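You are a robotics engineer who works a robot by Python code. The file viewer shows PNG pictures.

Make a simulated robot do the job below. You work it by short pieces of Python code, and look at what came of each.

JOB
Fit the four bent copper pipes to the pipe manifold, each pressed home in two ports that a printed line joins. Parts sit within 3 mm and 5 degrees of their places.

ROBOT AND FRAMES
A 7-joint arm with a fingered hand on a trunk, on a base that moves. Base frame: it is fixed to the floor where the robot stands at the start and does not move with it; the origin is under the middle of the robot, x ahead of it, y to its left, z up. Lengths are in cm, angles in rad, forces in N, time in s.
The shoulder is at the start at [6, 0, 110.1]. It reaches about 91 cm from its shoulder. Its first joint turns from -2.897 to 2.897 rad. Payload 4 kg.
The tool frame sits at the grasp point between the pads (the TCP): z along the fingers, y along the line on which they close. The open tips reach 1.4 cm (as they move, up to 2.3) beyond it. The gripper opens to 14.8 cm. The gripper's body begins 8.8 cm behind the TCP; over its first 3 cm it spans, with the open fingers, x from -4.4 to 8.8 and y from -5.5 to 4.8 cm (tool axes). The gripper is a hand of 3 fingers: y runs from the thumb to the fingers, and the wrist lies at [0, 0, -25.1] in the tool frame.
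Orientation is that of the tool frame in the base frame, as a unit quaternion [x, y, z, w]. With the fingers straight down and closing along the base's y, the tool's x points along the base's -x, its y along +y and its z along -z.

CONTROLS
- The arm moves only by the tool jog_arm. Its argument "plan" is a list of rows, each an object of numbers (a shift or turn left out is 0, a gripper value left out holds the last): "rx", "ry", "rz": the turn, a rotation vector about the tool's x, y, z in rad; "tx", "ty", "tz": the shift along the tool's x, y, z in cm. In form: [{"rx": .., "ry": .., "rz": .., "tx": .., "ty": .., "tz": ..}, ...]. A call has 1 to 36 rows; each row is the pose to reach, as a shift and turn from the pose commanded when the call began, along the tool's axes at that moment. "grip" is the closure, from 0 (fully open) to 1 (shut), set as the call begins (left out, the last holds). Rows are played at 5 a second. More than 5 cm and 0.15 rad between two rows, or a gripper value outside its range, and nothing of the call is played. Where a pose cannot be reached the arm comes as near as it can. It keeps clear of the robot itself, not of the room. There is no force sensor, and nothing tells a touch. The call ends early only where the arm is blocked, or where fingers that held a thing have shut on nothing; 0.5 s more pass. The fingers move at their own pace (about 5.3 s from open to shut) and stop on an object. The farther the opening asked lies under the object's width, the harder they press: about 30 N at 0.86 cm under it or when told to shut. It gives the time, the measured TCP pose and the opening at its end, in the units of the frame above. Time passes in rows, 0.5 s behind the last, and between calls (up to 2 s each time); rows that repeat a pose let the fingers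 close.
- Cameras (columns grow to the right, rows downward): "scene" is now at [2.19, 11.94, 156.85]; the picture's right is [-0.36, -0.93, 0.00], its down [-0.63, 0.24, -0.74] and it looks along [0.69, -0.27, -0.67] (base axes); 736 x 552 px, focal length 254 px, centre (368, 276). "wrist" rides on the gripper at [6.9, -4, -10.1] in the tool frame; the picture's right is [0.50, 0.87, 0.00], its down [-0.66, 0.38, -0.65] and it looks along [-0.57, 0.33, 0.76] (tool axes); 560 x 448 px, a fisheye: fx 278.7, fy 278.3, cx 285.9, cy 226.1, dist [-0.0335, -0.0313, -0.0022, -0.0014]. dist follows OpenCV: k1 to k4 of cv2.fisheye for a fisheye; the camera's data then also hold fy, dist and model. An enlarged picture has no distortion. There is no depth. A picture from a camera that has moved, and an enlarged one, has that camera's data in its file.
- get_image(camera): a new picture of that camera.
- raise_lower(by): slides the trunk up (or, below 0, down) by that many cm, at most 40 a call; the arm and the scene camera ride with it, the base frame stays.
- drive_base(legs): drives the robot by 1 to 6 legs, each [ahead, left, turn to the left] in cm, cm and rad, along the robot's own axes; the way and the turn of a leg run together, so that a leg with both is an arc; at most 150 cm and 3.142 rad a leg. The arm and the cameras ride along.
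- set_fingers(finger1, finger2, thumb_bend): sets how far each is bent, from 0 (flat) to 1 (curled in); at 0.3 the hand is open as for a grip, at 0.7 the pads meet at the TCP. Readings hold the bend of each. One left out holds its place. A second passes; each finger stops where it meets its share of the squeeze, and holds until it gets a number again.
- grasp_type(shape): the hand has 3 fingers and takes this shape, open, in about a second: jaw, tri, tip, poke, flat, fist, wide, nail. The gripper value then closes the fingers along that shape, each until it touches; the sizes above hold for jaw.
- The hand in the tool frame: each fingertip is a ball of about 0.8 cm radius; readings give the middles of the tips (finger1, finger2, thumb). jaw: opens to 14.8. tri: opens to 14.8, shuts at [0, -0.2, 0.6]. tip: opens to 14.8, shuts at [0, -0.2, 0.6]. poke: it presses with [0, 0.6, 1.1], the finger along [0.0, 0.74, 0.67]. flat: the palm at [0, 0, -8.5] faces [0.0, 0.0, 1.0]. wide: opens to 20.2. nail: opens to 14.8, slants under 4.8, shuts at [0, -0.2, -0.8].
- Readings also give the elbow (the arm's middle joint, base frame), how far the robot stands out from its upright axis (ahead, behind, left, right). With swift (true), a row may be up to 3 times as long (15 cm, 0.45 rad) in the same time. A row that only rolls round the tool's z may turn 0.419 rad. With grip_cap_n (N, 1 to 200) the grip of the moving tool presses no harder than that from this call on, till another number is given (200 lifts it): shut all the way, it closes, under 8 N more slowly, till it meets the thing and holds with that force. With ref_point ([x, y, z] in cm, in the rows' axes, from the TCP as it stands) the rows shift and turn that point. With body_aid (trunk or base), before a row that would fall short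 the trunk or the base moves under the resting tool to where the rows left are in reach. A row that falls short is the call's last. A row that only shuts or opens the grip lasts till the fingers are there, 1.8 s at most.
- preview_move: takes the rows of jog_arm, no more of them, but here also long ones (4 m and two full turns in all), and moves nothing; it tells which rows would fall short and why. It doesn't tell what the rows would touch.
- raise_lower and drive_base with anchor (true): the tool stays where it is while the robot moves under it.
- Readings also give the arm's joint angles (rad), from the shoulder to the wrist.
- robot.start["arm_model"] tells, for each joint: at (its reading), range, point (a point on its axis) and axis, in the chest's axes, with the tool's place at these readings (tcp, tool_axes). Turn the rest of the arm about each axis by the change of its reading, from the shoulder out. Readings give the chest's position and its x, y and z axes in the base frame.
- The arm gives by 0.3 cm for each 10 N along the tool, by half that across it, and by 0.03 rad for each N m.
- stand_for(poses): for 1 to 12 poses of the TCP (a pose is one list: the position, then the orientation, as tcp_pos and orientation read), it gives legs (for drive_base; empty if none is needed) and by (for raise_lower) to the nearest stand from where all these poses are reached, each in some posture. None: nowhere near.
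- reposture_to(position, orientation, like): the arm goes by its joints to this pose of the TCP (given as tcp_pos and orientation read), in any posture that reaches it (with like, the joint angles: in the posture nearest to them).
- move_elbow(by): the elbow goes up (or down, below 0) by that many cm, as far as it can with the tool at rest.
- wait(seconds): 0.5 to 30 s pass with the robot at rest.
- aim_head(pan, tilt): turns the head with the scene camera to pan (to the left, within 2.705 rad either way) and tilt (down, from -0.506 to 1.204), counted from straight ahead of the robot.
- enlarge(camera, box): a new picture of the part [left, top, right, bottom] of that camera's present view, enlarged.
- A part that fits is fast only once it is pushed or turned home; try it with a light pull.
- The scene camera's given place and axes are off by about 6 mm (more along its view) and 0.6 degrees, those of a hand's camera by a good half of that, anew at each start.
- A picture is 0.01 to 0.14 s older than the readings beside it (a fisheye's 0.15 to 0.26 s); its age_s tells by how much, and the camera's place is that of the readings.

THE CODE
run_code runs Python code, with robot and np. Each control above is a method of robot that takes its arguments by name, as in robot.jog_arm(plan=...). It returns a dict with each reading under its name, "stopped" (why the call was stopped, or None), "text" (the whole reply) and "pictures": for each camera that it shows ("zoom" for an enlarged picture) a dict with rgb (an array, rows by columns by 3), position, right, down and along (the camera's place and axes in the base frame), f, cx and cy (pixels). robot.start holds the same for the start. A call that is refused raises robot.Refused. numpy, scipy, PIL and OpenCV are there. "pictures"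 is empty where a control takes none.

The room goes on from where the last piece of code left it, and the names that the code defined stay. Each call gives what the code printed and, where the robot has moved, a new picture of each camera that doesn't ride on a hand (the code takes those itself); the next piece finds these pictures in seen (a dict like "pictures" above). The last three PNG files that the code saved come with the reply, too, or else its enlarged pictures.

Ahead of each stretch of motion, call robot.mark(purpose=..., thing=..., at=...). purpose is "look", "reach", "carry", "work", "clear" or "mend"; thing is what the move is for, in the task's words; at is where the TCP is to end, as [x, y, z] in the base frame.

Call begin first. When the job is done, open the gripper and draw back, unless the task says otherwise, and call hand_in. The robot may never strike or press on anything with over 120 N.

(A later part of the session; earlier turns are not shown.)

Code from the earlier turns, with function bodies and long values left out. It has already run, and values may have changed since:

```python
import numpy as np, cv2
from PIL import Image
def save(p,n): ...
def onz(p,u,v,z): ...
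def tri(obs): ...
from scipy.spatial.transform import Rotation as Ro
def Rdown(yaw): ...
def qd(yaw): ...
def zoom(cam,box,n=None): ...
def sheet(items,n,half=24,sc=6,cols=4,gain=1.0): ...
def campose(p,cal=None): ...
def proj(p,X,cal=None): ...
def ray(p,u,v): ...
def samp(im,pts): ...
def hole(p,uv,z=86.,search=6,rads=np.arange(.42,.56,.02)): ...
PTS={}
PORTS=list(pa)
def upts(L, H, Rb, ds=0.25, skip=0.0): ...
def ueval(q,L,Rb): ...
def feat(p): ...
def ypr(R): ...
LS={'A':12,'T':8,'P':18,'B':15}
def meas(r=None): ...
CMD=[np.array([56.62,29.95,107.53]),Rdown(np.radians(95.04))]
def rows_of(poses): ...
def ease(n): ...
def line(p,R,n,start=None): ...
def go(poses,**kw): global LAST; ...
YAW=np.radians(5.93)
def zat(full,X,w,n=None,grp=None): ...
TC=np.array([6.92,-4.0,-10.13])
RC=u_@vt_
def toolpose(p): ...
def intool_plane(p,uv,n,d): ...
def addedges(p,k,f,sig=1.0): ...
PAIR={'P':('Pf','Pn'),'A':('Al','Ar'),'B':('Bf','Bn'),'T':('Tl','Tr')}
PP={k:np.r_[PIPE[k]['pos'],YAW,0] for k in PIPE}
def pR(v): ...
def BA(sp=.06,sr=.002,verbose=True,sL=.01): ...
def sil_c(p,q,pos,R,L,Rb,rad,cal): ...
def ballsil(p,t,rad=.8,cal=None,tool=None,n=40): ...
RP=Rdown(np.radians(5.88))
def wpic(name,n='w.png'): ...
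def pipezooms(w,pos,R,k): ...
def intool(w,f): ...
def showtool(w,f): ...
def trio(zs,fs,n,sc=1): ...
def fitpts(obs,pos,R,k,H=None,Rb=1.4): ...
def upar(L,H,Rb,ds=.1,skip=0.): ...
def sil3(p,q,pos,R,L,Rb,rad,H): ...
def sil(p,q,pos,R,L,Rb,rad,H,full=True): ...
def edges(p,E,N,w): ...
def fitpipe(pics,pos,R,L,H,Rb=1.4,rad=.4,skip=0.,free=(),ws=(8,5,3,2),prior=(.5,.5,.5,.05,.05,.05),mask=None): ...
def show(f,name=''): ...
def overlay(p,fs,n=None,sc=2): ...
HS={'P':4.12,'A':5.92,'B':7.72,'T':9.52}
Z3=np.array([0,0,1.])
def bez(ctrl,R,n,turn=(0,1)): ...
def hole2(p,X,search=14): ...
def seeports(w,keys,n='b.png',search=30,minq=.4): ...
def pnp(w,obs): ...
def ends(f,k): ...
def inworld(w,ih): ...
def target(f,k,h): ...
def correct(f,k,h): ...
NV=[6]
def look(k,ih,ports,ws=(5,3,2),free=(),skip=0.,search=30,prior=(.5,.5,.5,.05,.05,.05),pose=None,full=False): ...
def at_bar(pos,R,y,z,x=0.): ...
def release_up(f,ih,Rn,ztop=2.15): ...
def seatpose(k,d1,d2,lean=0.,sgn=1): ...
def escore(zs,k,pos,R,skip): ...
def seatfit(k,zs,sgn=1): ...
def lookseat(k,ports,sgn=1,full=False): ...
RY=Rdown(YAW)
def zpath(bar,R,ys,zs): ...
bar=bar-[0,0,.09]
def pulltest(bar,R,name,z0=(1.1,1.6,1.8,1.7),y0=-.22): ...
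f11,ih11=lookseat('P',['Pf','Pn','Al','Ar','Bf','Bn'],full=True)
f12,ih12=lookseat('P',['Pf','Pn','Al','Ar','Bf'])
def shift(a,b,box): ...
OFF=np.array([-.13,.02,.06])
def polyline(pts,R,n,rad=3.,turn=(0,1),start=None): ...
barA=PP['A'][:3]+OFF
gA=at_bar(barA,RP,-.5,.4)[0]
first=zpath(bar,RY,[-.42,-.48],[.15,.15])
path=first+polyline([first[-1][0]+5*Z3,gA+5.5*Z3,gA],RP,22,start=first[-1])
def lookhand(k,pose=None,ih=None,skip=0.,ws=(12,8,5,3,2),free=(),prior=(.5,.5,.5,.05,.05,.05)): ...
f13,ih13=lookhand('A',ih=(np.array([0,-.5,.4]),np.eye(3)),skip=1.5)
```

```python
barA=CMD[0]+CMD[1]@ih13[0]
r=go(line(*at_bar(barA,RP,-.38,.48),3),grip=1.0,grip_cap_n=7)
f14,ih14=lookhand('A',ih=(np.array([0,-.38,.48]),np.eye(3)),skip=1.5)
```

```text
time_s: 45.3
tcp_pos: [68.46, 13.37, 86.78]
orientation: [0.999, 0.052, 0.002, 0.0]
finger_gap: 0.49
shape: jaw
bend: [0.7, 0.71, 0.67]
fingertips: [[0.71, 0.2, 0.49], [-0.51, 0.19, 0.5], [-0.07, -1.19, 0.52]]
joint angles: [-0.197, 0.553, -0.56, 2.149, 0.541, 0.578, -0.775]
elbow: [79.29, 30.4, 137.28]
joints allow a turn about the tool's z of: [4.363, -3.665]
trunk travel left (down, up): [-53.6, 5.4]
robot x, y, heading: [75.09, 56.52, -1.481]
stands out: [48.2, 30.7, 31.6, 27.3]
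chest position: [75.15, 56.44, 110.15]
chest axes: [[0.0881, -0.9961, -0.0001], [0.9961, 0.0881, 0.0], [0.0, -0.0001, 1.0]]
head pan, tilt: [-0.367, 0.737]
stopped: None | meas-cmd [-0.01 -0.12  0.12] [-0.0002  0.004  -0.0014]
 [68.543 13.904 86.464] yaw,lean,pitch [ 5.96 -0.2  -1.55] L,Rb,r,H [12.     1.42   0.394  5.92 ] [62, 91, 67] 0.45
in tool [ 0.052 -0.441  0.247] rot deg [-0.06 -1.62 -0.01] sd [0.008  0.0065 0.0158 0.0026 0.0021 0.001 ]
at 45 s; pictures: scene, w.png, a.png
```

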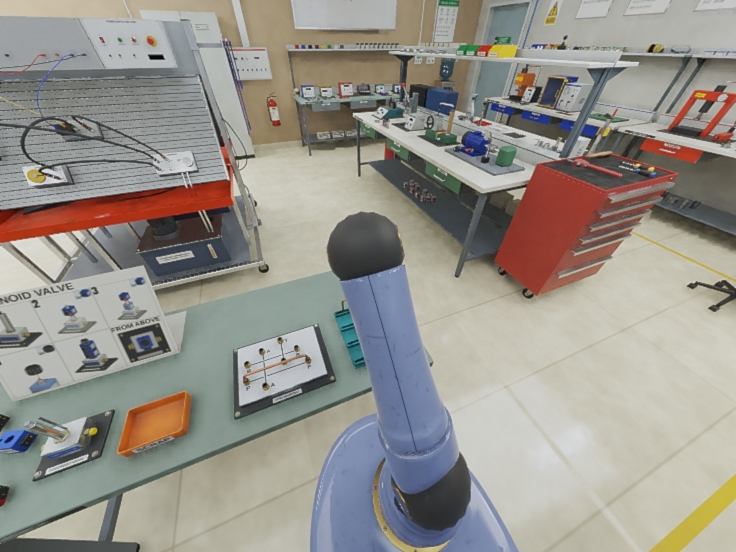

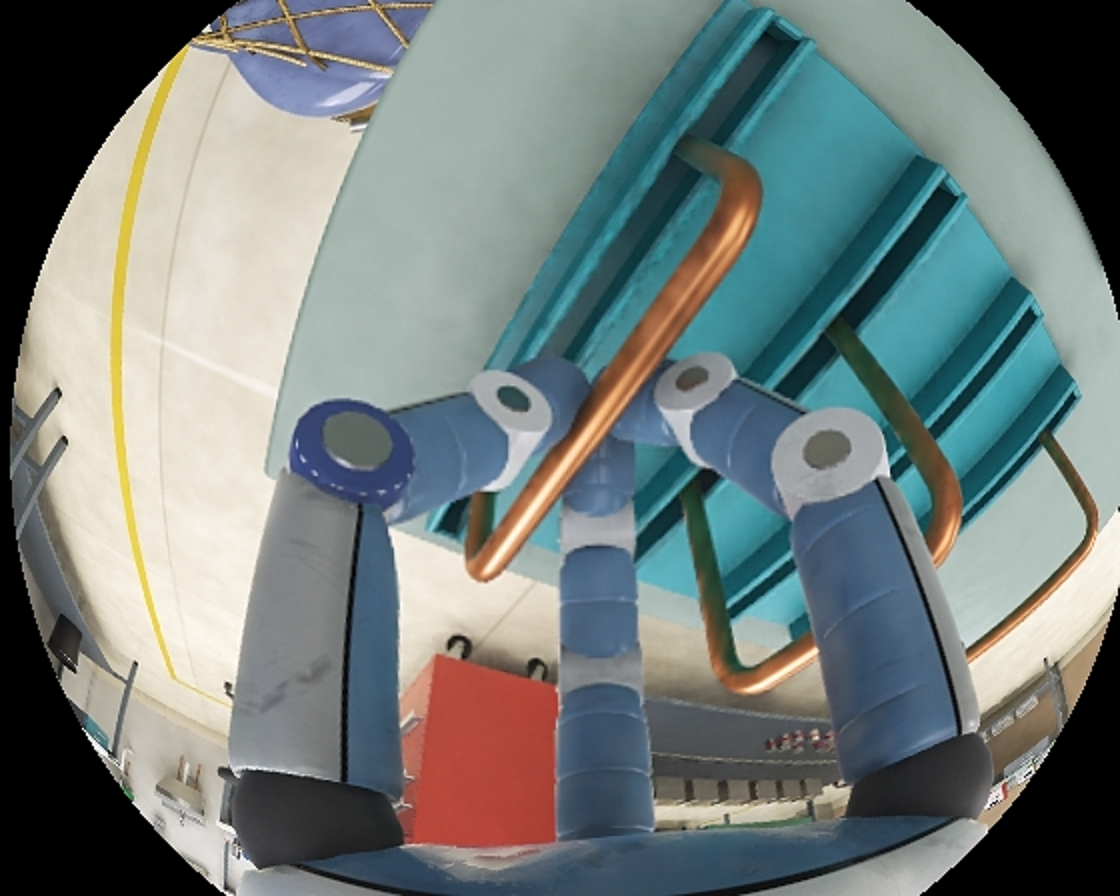

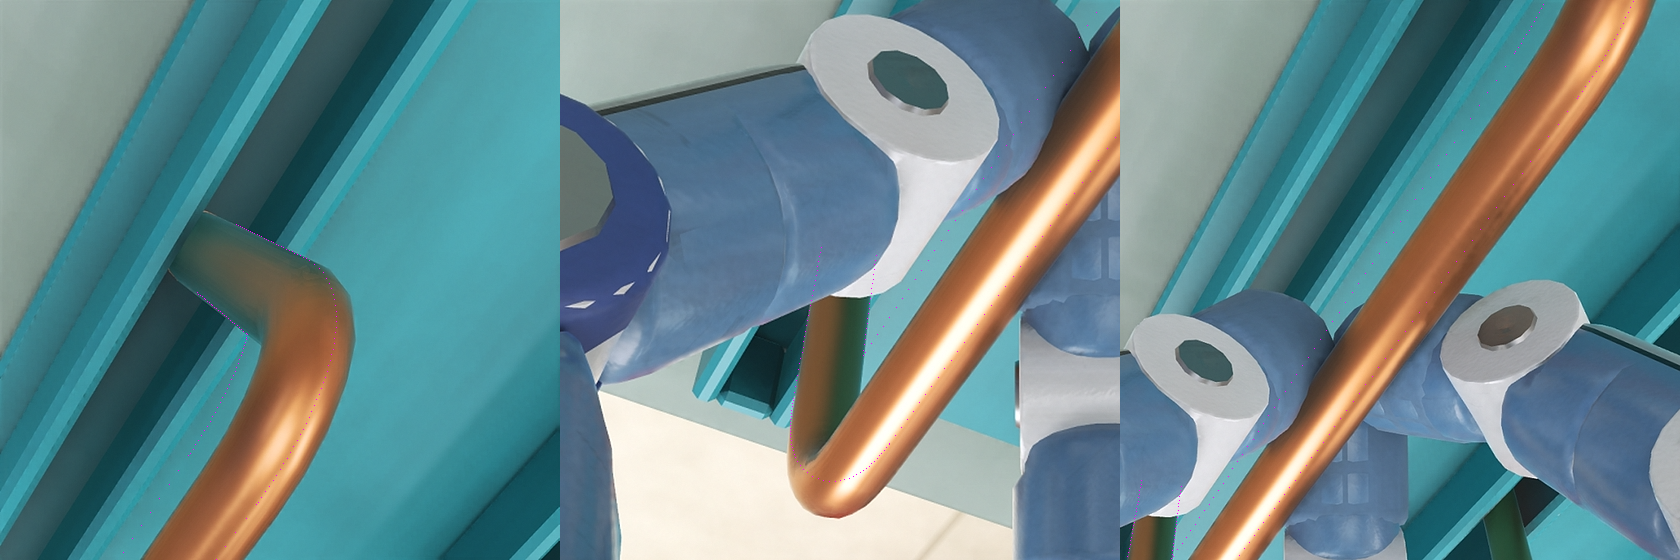

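```python
def multifit(w,zs,k,skip,cands):
    sc=sorted([(escore(zs,k,*inworld(w,c),max(skip,1.)),i) for i,c in enumerate(cands)])[::-1][:4];best=None
    for s,i in sc:
        f=fitpipe(zs,*inworld(w,cands[i]),LS[k],HS[k],Rb=1.42,rad=.394,ws=(16,12,8,5,3,2),skip=skip,prior=(.5,.5,.5,.1,.1,.1))
        if best is None or sum(f['n'])>sum(best['n']): best=f
    best['zs']=zs;best['w']=w;show(best);trio(zs,[best],'a.png');return best,showtool(w,best)
def cands(zs=(-.8,-.6,-.4,-.2),leans=(-8,-4,0,4,8),yaws=(-3,0,3),x=0): return [(np.array([x,-.35,z]),Ro.from_rotvec(np.radians([l,0,y])).as_matrix()) for z in zs for l in leans for y in yaws]
f14,ih14=multifit(f14['w'],f14['zs'],'A',1.,cands())
```

```text
[68.566 13.873 86.955] yaw,lean,pitch [ 6.08  0.59 -1.73] L,Rb,r,H [12.     1.42   0.394  5.92 ] [151, 147, 150] 0.27
in tool [ 0.072 -0.407 -0.244] rot deg [ 0.73 -1.79 -0.12] sd [0.0039 0.0024 0.0057 0.0013 0.0011 0.0004]
at 45 s; pictures: a.png
```

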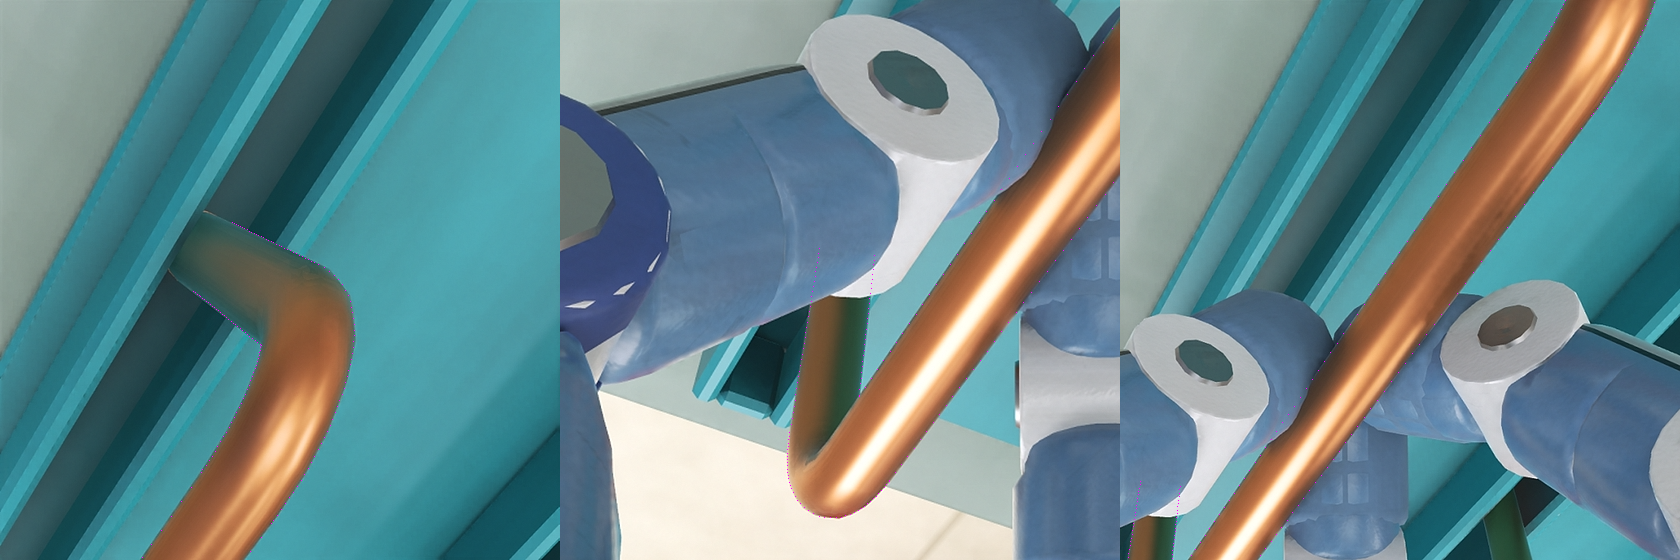

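```python
def fake(w,p,R):
    q={k:v for k,v in w.items() if not k.startswith('_')};Rc=R@RC;q.update(position=p+R@TC,right=Rc[:,0],down=Rc[:,1],along=Rc[:,2],grp=None);return q
ims=[]
for k in 'AT':
    c=(PTS[PAIR[k][0]]+PTS[PAIR[k][1]])/2;row=[]
    for s in(1,-1):
        R=Rdown(YAW+s*np.pi/2);q=fake(f14['w'],at_bar(c+Z3*(HS[k]+.5),R,-.3,-.6)[0],R);im=np.asarray(f14['w']['rgb']).astype(np.uint8).copy()
        for j in PORTS:
            u=proj(q,PTS[j]).astype(int);cv2.circle(im,tuple(map(int,u)),7,(255,0,0),2);cv2.putText(im,j,(int(u[0])+8,int(u[1])),0,.5,(255,255,0),1)
        row.append(im)
    ims.append(np.hstack(row))
Image.fromarray(np.vstack(ims)).save('a.png')
```

```text
at 45 s; pictures: a.png
```

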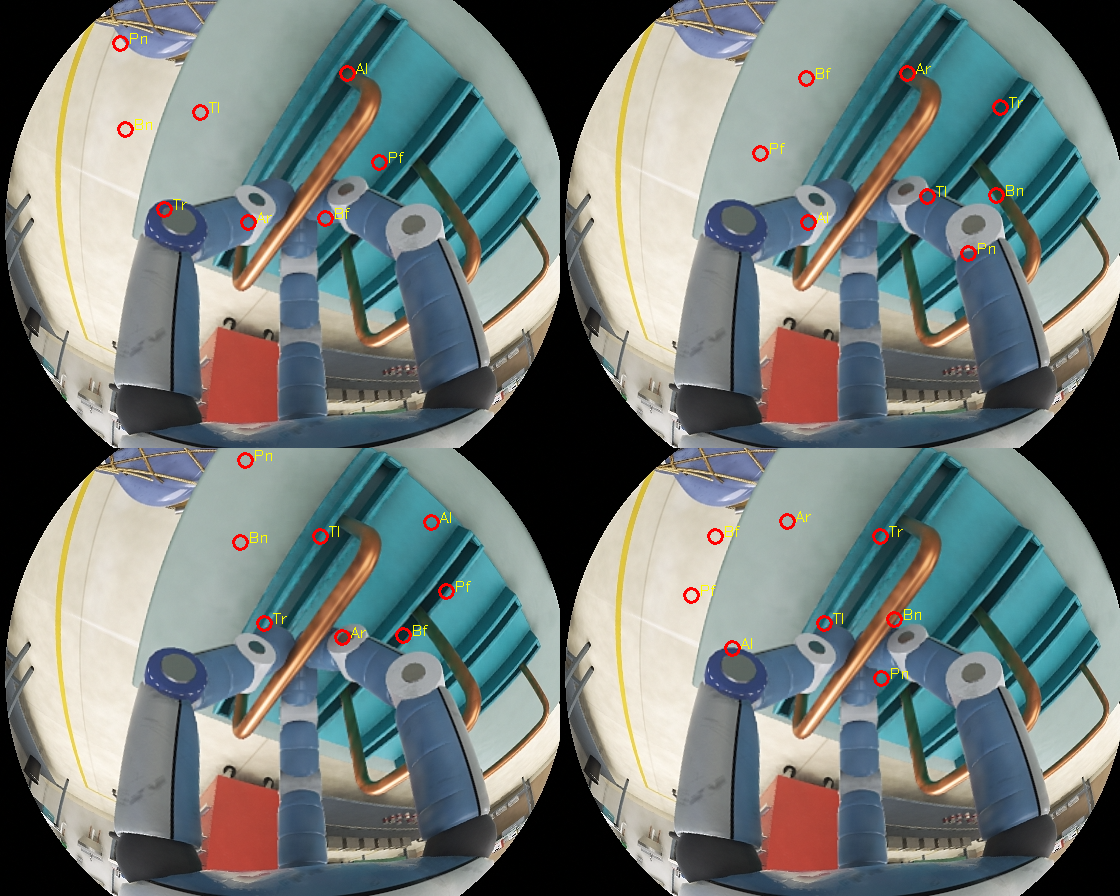

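```python
def carry(k,Rgoal,ih,zclear,n,turn=(.25,.8),h=1.2,via=None):
    c=(PTS[PAIR[k][0]]+PTS[PAIR[k][1]])/2+OFF;Rt=Rgoal@ih[1].T;pt=c+Z3*(HS[k]+h)-Rt@ih[0]
    zt=zclear+HS[k]+ih[0][2];a=CMD[0].copy();a[2]=zt;b=pt.copy();b[2]=zt
    path=polyline([a]+([via] if via is not None else [])+[b,pt],Rt,n,turn=turn)
    print([(np.round(p,1).tolist(),round(ypr(R)[0])) for p,R in path])
    return path
RA=Rdown(YAW+np.pi/2)
path=carry('A',RA,(np.array([.05,-.35,-.4]),Ro.from_rotvec(np.radians([0,-1.5,0])).as_matrix()),90.5,28,turn=(.3,.8))
print(robot.preview_move(plan=rows_of(path))['text'])
robot.mark(purpose='carry',thing='bent copper pipe for line A',at=[float(x) for x in path[-1][0]-[0,0,1.2]])
r=go(path)
def hover(k,ih,ports,cs=None):
    NV[0]+=1;w=wpic('w%d'%NV[0]);o=seeports(w,ports,search=45);pnp(w,o);zs=pipezooms(w,*inworld(w,ih),k)
    f,ih=multifit(w,zs,k,0.,cs or cands());f['obs']=o;ends(f,k);return f,ih
f15,ih15=hover('A',ih14,['Al','Tl','Bn','Bf','Pf','Pn','Tr'])
```

```text
[([68.5, 13.5, 86.8], 6), ([68.5, 13.5, 87.1], 6), ([68.5, 13.5, 87.7], 6), ([68.5, 13.5, 88.5], 6), ([68.5, 13.5, 89.4], 6), ([68.5, 13.5, 90.5], 6), ([68.5, 13.5, 91.8], 6), ([68.5, 13.5, 93.2], 6), ([69.2, 13.4, 94.6], 6), ([71.3, 13.2, 95.6], 9), ([74.1, 13.0, 96.0], 14), ([77.2, 12.7, 96.0], 21), ([80.3, 12.5, 96.0], 29), ([83.4, 12.2, 96.0], 38), ([86.5, 11.9, 96.0], 47), ([89.7, 11.6, 96.0], 57), ([92.7, 11.4, 96.0], 66), ([95.6, 11.1, 96.0], 75), ([98.5, 10.9, 96.0], 83), ([101.1, 10.6, 96.0], 89), ([103.5, 10.4, 95.7], 93), ([105.5, 10.3, 95.1], 96), ([106.3, 10.2, 94.1], 96), ([106.4, 10.2, 93.2], 96), ([106.4, 10.2, 92.4], 96), ([106.4, 10.2, 91.8], 96), ([106.4, 10.2, 91.5], 96), ([106.4, 10.2, 91.3], 96)]
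every row is in reach
fingertips at the last pose, as now bent (base frame): [[106.5, 10.9, 90.9], [106.7, 9.7, 90.8], [105.3, 10.1, 90.9]]
Traceback (most recent call last):
  File "code39", line 11, in <module>
    r=go(path)
  File "code13", line 20, in go
    r=robot.jog_arm(plan=rows_of(poses),**kw);LAST=r
Refused: row 14 steps farther than a row can; nothing moved
at 45 s; pictures: scene
```

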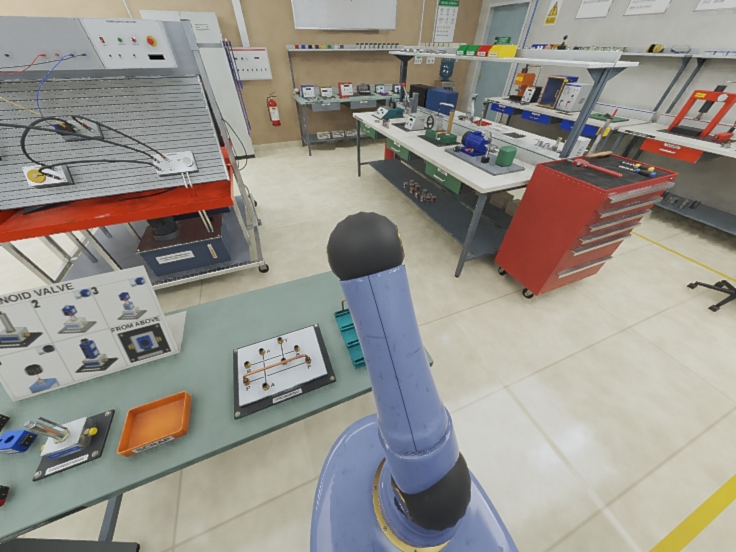

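```python
path=carry('A',RA,(np.array([.05,-.35,-.4]),Ro.from_rotvec(np.radians([0,-1.5,0])).as_matrix()),90.,29,turn=(.22,.81))
def hover(k,ih,ports,cs=None):
    NV[0]+=1;w=wpic('w%d'%NV[0]);o=seeports(w,ports,search=45);pnp(w,o);zs=pipezooms(w,*inworld(w,ih),k)
    f,ih=multifit(w,zs,k,0.,cs or cands());f['obs']=o;ends(f,k);return f,ih
r=go(path)
f15,ih15=hover('A',ih14,['Al','Tl','Bn','Bf','Pf','Pn','Tr'])
```

```text
[([68.5, 13.5, 86.8], 6), ([68.5, 13.5, 87.1], 6), ([68.5, 13.5, 87.6], 6), ([68.5, 13.5, 88.3], 6), ([68.5, 13.5, 89.2], 6), ([68.5, 13.5, 90.2], 6), ([68.5, 13.5, 91.3], 6), ([68.5, 13.5, 92.6], 8), ([69.0, 13.4, 93.9], 12), ([70.8, 13.3, 94.9], 16), ([73.4, 13.1, 95.4], 22), ([76.2, 12.8, 95.5], 29), ([79.1, 12.6, 95.5], 36), ([82.0, 12.3, 95.5], 44), ([84.9, 12.1, 95.5], 51), ([87.9, 11.8, 95.5], 59), ([90.8, 11.5, 95.5], 67), ([93.6, 11.3, 95.5], 74), ([96.3, 11.1, 95.5], 81), ([98.9, 10.8, 95.5], 86), ([101.4, 10.6, 95.5], 91), ([103.6, 10.4, 95.2], 94), ([105.4, 10.3, 94.7], 96), ([106.3, 10.2, 93.9], 96), ([106.4, 10.2, 93.0], 96), ([106.4, 10.2, 92.3], 96), ([106.4, 10.2, 91.8], 96), ([106.4, 10.2, 91.5], 96), ([106.4, 10.2, 91.3], 96)]
time_s: 51.5
tcp_pos: [106.46, 10.17, 91.43]
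orientation: [0.671, 0.741, 0.011, -0.01]
finger_gap: 0.48
shape: jaw
bend: [0.71, 0.71, 0.67]
fingertips: [[0.71, 0.2, 0.49], [-0.51, 0.19, 0.5], [-0.07, -1.19, 0.52]]
joint angles: [-0.695, 0.686, -0.201, 1.578, 0.18, 0.918, -1.157]
elbow: [91.94, 32.76, 133.91]
joints allow a turn about the tool's z of: [4.712, -2.618]
trunk travel left (down, up): [-53.6, 5.4]
robot x, y, heading: [75.09, 56.52, -1.481]
stands out: [55.1, 30.7, 32.1, 27.2]
chest position: [75.17, 56.44, 110.11]
chest axes: [[0.0881, -0.9961, -0.0001], [0.9961, 0.0881, -0.0002], [0.0002, -0.0001, 1.0]]
head pan, tilt: [-0.367, 0.737]
stopped: None | meas-cmd [ 0.09 -0.02  0.09] [-0.003   0.0034  0.0044]
Al [13.3  1.9] 0.449 0.33 f 1437.0
Tl [16.8  2.2] 0.449 1.0 f 1681.6
Bn [14.4  1.9] 0.448 0.96 f 1227.5
Bf [0. 0.] 0 0 f 2089.0
Pf [14.3 -0.2] 0.448 0.4 f 1960.9
Pn [5.  1.9] 0.462 0.5 f 357.3
Tr [ 40.6 -37.9] 0.434 0.12 f 1882.7
pnp [-0.104  0.002 -0.048] [-0.4 -2.   0.3] res [-0.1 -0.  -0.1  0.   0.   0.   0.5 -0.1]
 [105.909  10.17   91.559] yaw,lean,pitch [96.02 -0.07 -1.28] L,Rb,r,H [12.     1.42   0.394  5.92 ] [191, 150, 155] 0.27
in tool [ 0.082 -0.404 -0.262] rot deg [ 0.03 -2.77 -0.41] sd [0.0019 0.0036 0.0049 0.0007 0.0009 0.0003]
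end at Al u,v,z [-0.246 -0.108  0.944]
end at Ar u,v,z [-0.22  -0.104  1.211]
at 52 s; pictures: scene, w.png, b.png, a.png
```

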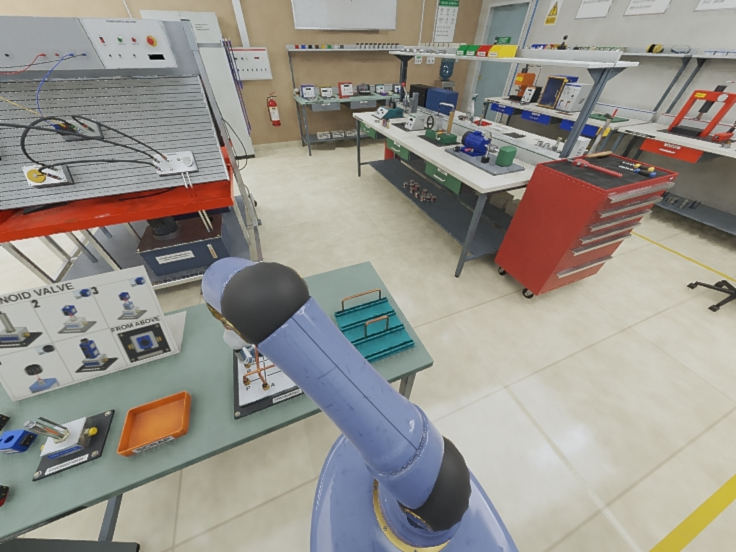

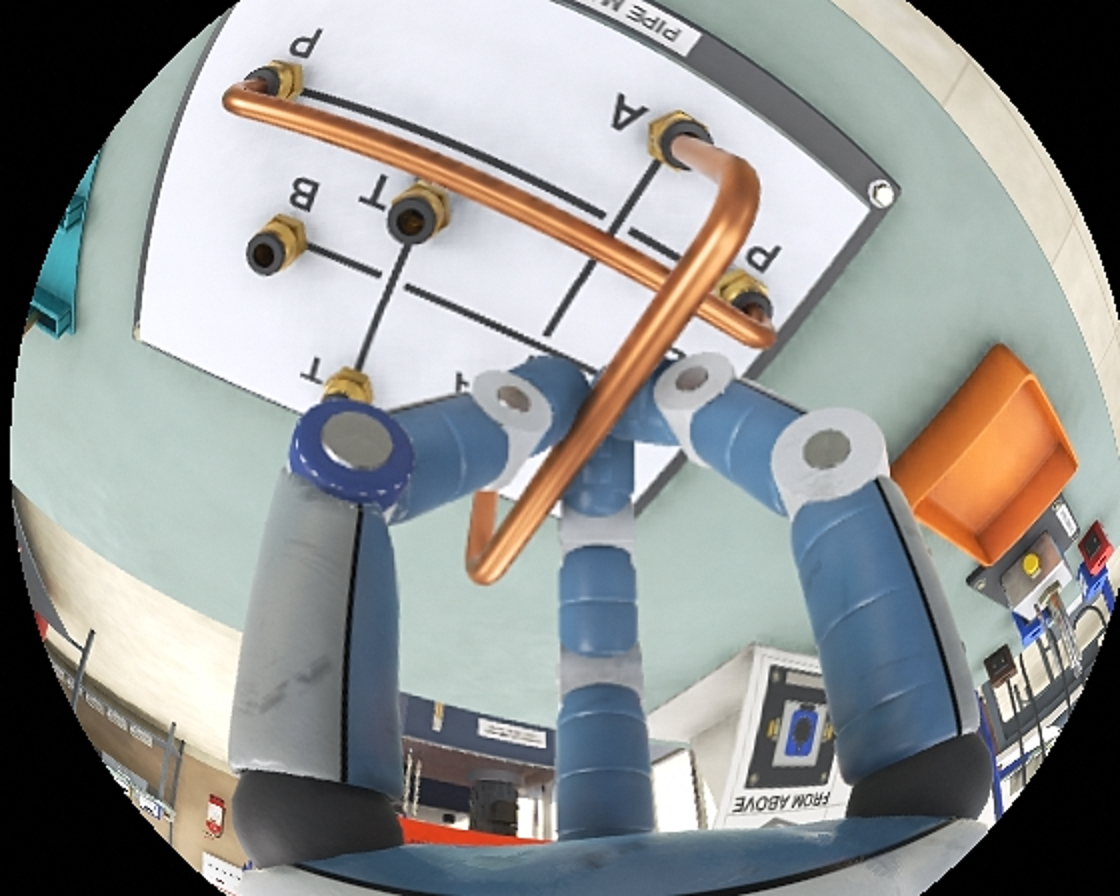

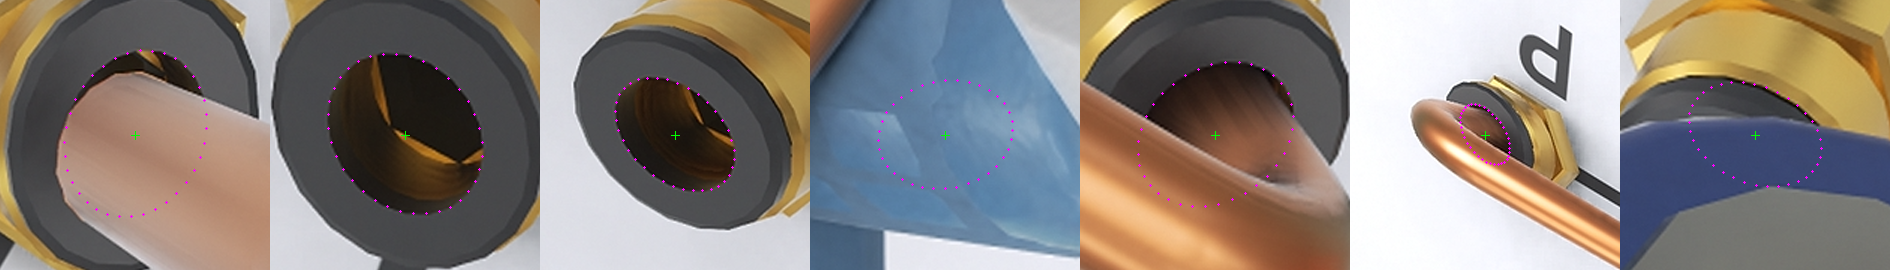

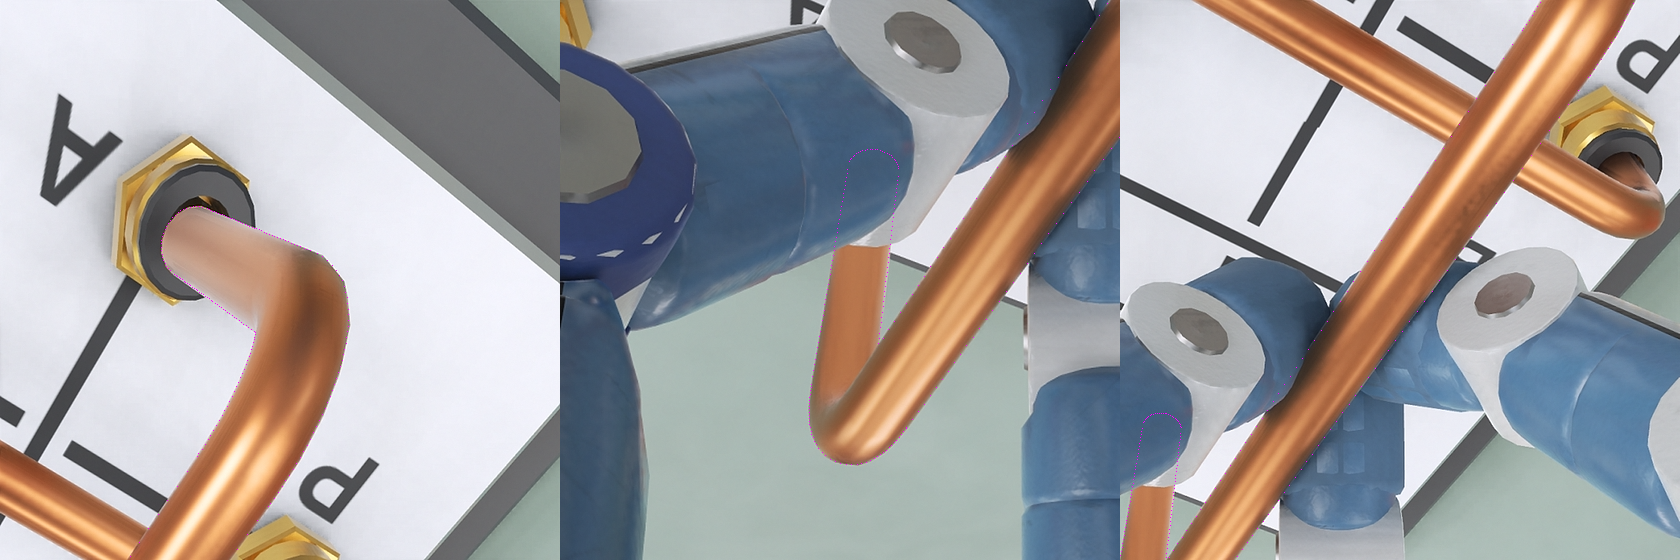

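```python
seeports.__defaults__=('b.png',30,.3)
r=go(line(*correct(f15,'A',.3),5))
f16,ih16=look('A',ih15,['Al','Tl','Bn','Pf','Pn','Bf'],search=40,free=('H',))
```

```text
time_s: 52.8
tcp_pos: [106.58, 10.3, 90.48]
orientation: [0.671, 0.741, 0.017, -0.018]
finger_gap: 0.48
shape: jaw
bend: [0.71, 0.71, 0.67]
fingertips: [[0.71, 0.2, 0.49], [-0.51, 0.19, 0.5], [-0.07, -1.19, 0.52]]
joint angles: [-0.686, 0.714, -0.19, 1.555, 0.185, 0.93, -1.159]
elbow: [92.45, 32.49, 133.19]
joints allow a turn about the tool's z of: [4.712, -2.618]
trunk travel left (down, up): [-53.6, 5.4]
robot x, y, heading: [75.09, 56.52, -1.481]
stands out: [55.6, 30.7, 32.4, 27.2]
chest position: [75.18, 56.44, 110.11]
chest axes: [[0.0881, -0.9961, -0.0001], [0.9961, 0.0881, -0.0002], [0.0002, -0.0001, 1.0]]
head pan, tilt: [-0.367, 0.737]
stopped: None | meas-cmd [-0.03  0.11 -0.08] [-0.0024  0.0011  0.0021]
Al [ 8.7 22.1] 0.444 0.46 f 1431.2
Tl [20.4 22. ] 0.444 0.99 f 1663.6
Bn [19.3 15.5] 0.443 0.94 f 1152.0
Pf [ 7.9 15.4] 0.45 0.4 f 1964.4
Pn [ 8.4 10.5] 0.459 0.54 f 368.1
Bf [12.3 11. ] 0.449 0.31 f 2089.0
pnp [-0.115 -0.105 -0.163] [-0.  -1.   1.9] res [-0.5 -0.3  0.  -0.2 -0.   0.1  0.4  0.3  0.5 -0.4 -0.2  0.2]
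 [106.134  10.184  90.741] yaw,lean,pitch [96.08  0.04 -0.14] L,Rb,r,H [12.     1.42   0.394  5.917] [189, 150, 154] 0.26
in tool [ 0.08  -0.404 -0.262] rot deg [ 0.03 -2.76 -0.44] sd [0.002  0.0034 0.0049 0.001  0.0008 0.0003 0.0315]
end at Al u,v,z [-0.039  0.001  0.247]
end at Ar u,v,z [0.001 0.002 0.276]
at 53 s; pictures: scene, b.png, a.png
```

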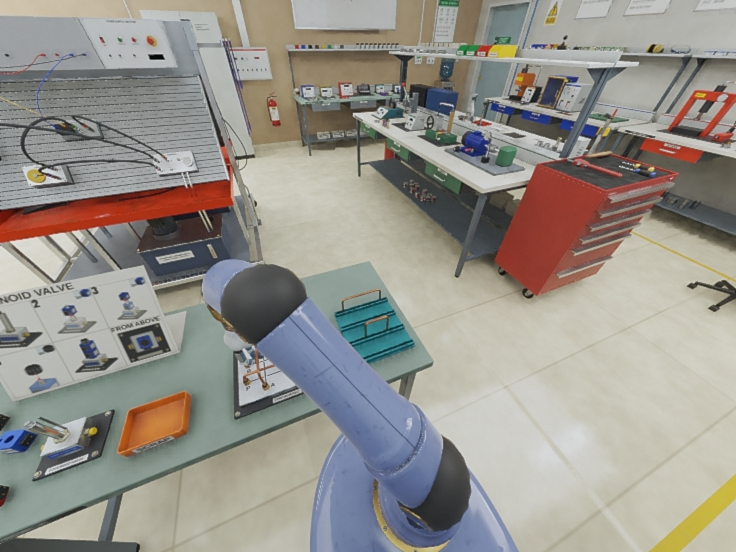

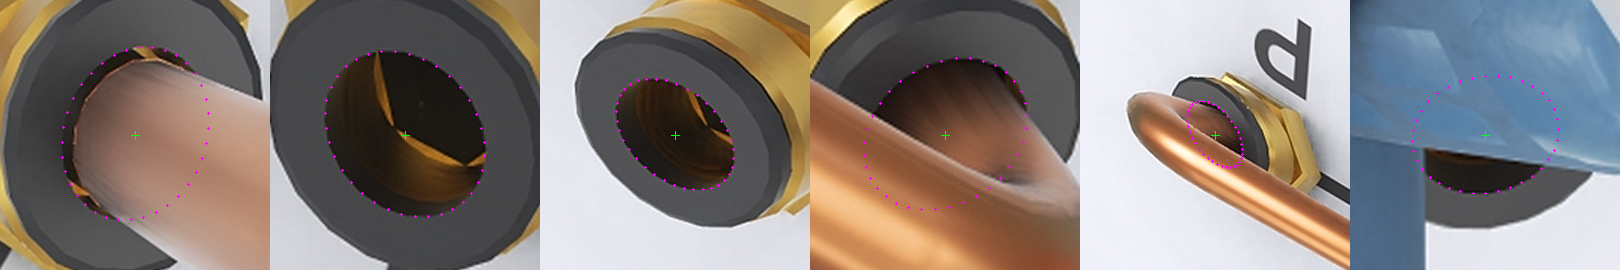

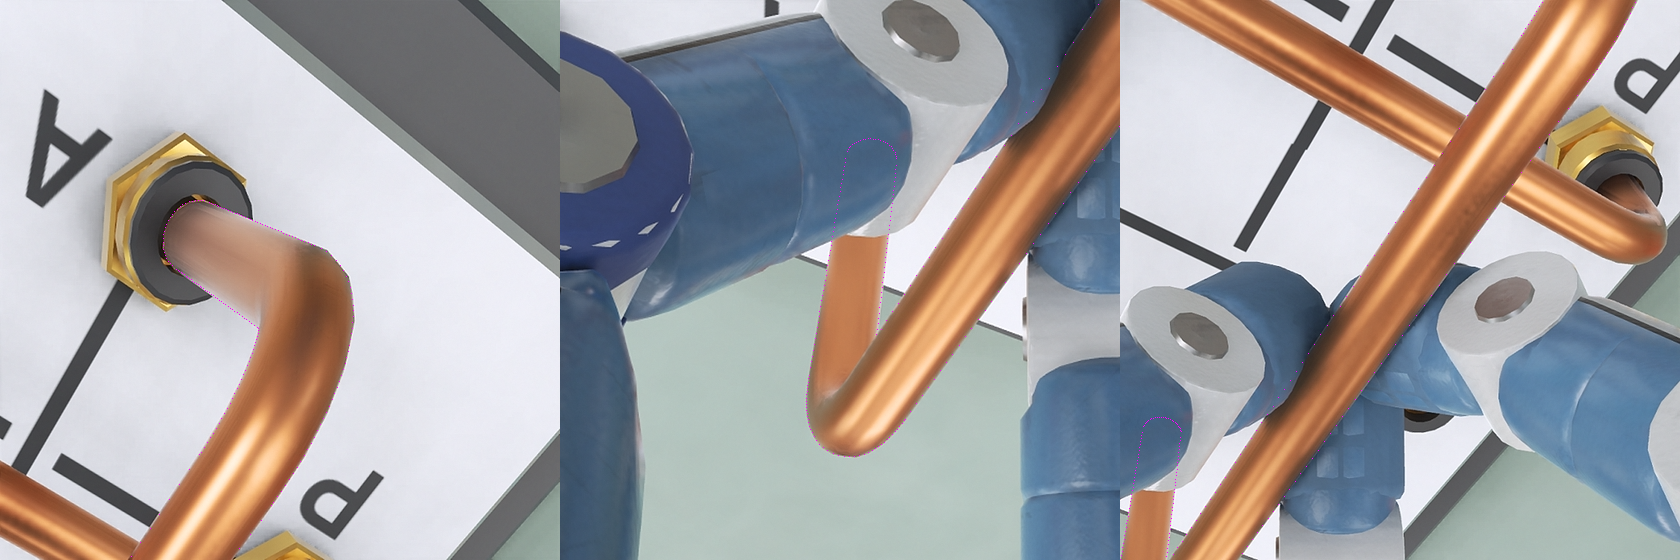

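```python
def insert(f,k,d=1.2):
    path=[correct(f,k,h) for h in(.2,.1,-.04,-.24,-.52,-.82,-1.07,-1.2)]
    robot.mark(purpose='work',thing='bent copper pipe into the two %s ports'%k,at=[float(x) for x in path[-1][0]])
    return go(path)
r=insert(f16,'A')
f17,ih17=look('A',ih16,['Al','Tl','Bn','Pf','Pn','Bf'],search=40,skip=1.6,ws=(16,12,8,5,3,2))
```

```text
time_s: 54.9
tcp_pos: [106.76, 10.23, 89.09]
orientation: [0.671, 0.741, 0.017, -0.018]
finger_gap: 0.48
shape: jaw
bend: [0.71, 0.71, 0.67]
fingertips: [[0.71, 0.2, 0.49], [-0.51, 0.19, 0.5], [-0.07, -1.19, 0.52]]
joint angles: [-0.703, 0.742, -0.213, 1.562, 0.215, 0.904, -1.18]
elbow: [93.31, 32.22, 132.76]
joints allow a turn about the tool's z of: [4.712, -2.618]
trunk travel left (down, up): [-53.6, 5.4]
robot x, y, heading: [75.09, 56.52, -1.481]
stands out: [55.6, 30.7, 32.4, 27.2]
chest position: [75.17, 56.44, 110.16]
chest axes: [[0.0881, -0.9961, -0.0002], [0.9961, 0.0881, -0.0001], [0.0001, -0.0001, 1.0]]
head pan, tilt: [-0.367, 0.737]
stopped: None | meas-cmd [ 0.13  0.06 -0.01] [-0.0016 -0.0013 -0.0012]
Al [ 18.3 -12.2] 0.459 0.62 f 1477.9
Tl [ 8.1 -8.3] 0.456 0.99 f 1708.1
Bn [ 1.3 -3.8] 0.456 0.97 f 1098.4
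Pf [19.9 -7.9] 0.455 0.43 f 1971.5
Pn [-1.2 -5.5] 0.454 0.43 f 380.0
Bf [16.3 -2.3] 0.453 0.94 f 2089.0
pnp [-0.123  0.015  0.127] [-0.3 -0.   1.7] res [-1.  -0.4  0.3  0.3 -0.3 -0.4  0.9  0.9  0.3  0.5 -0.2 -0.4]
 [106.276  10.17   89.408] yaw,lean,pitch [95.99  0.97  0.27] L,Rb,r,H [12.     1.42   0.394  5.92 ] [135, 150, 146] 0.26
in tool [ 0.084 -0.405 -0.34 ] rot deg [ 0.96 -2.4  -0.31] sd [0.0023 0.0038 0.0059 0.001  0.0012 0.0004]
end at Al u,v,z [ 0.014  0.014 -1.046]
end at Ar u,v,z [ 0.035  0.016 -1.103]
at 55 s; pictures: scene, b.png, a.png
```

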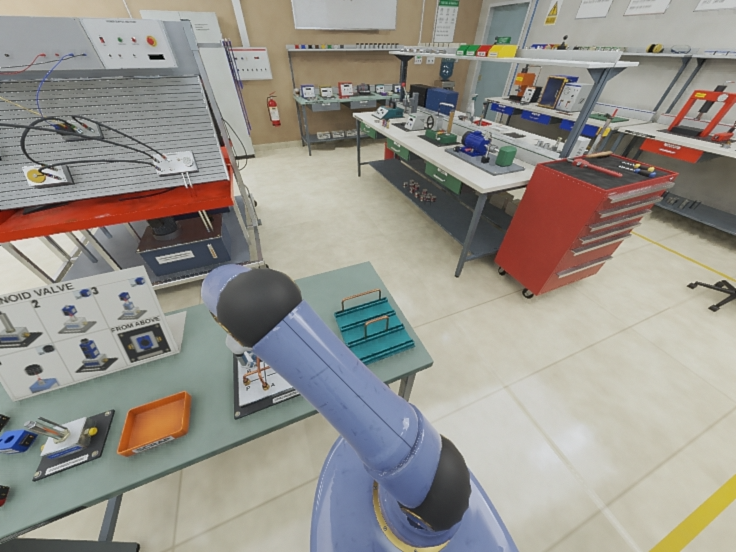

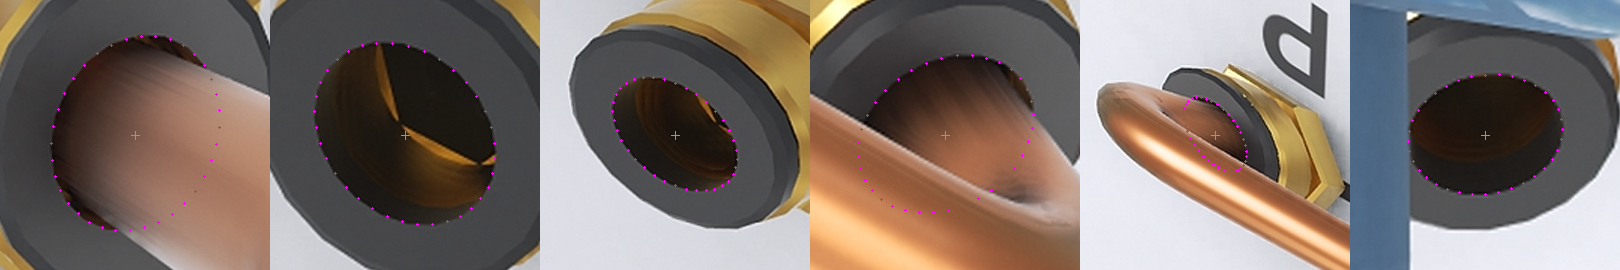

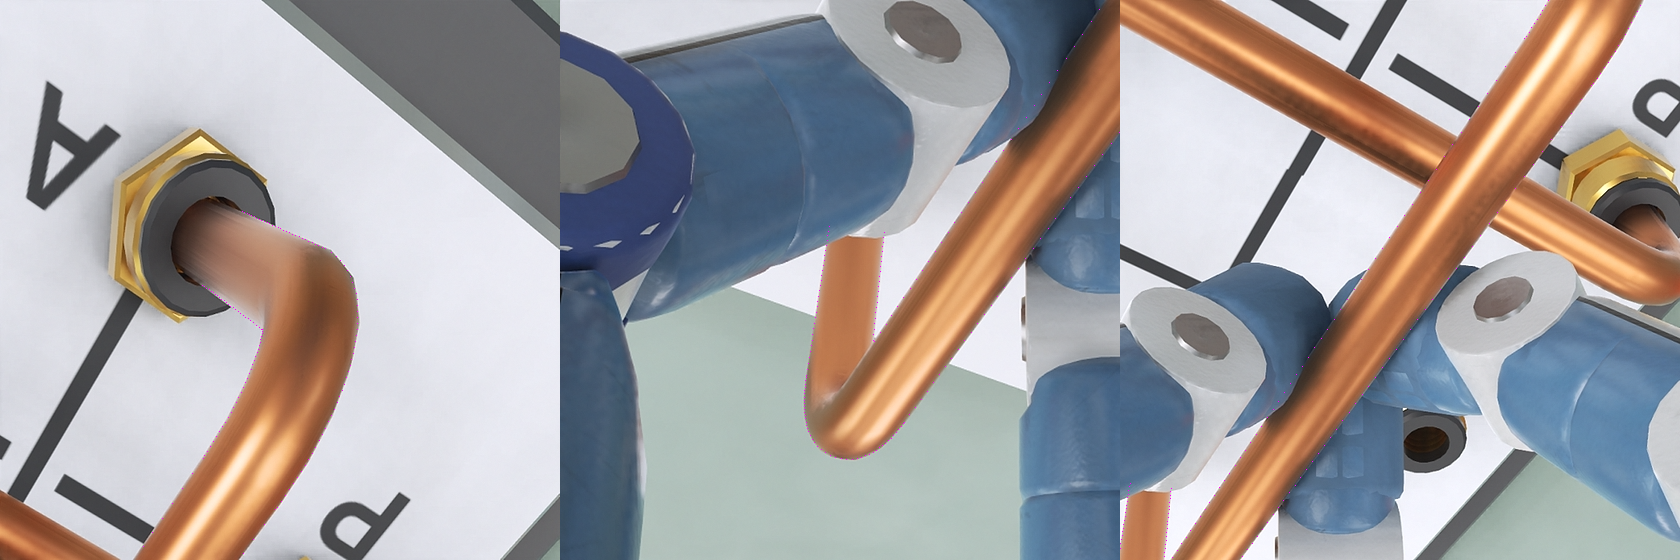

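```python
ihc=(ih17[0]+[0,-.1,0],ih17[1])
path=release_up(f17,ihc,RA,ztop=1.7)
robot.mark(purpose='reach',thing='top of the A pipe, to press it home',at=[float(x) for x in path[-1][0]])
r=go(path,grip=.8)
f18,ih18=lookseat('A',['Al','Tl','Bn','Pf','Pn','Bf','Ar'],full=True)
```

```text
time_s: 57.1
tcp_pos: [106.87, 10.24, 91.13]
orientation: [0.671, 0.741, -0.001, -0.002]
finger_gap: 3.07
shape: jaw
bend: [0.62, 0.62, 0.61]
fingertips: [[1.97, 1.14, 0.58], [-2.03, 1.14, 0.6], [-0.03, -2.32, 0.57]]
joint angles: [-0.733, 0.684, -0.23, 1.593, 0.185, 0.887, -1.148]
elbow: [92.26, 33.44, 134.11]
joints allow a turn about the tool's z of: [4.712, -2.618]
trunk travel left (down, up): [-53.6, 5.4]
robot x, y, heading: [75.09, 56.52, -1.481]
stands out: [54.8, 30.7, 32.7, 27.2]
chest position: [75.17, 56.45, 110.16]
chest axes: [[0.0881, -0.9961, -0.0001], [0.9961, 0.0881, -0.0002], [0.0002, -0.0001, 1.0]]
head pan, tilt: [-0.367, 0.737]
stopped: None | meas-cmd [ 0.2  -0.01 -0.02] [0.0042 0.0016 0.0044]
Al [26.9 -0.7] 0.462 0.53 f 1418.2
Tl [16.8  4.8] 0.457 0.99 f 1623.8
Bn [7.3 4.4] 0.455 0.99 f 1165.6
Pf [32.4  6. ] 0.457 0.43 f 1967.9
Pn [ 0.9 -1.7] 0.46 0.46 f 361.8
Bf [26.3  9.9] 0.453 0.97 f 2089.0
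Ar [24.6 11. ] 0.431 0.25 f 2089.0
pnp [-0.214 -0.136  0.167] [-1.3 -0.8  1.7] res [-0.4 -0.1 -0.1 -0.5  0.1  0.2  0.1  0.3  0.5  0.5 -0.1  0.1]
init [28.04  1.6   0.  ]
 [106.142  10.123  88.926] yaw,lean,pitch [96.    0.02  0.28] L,Rb,r,H [12.     1.42   0.394  5.92 ] [135, 141, 188] 0.24
in tool [ 0.002 -0.554  2.109] rot deg [-0.14  0.27 -0.39] sd [0.0027 0.0049 0.0092 0.0012 0.0019 0.0005]
end at Al u,v,z [-0.026 -0.017 -1.528]
end at Ar u,v,z [-0.002 -0.016 -1.586]
at 57 s; pictures: scene, w.png, b.png, a.png
```

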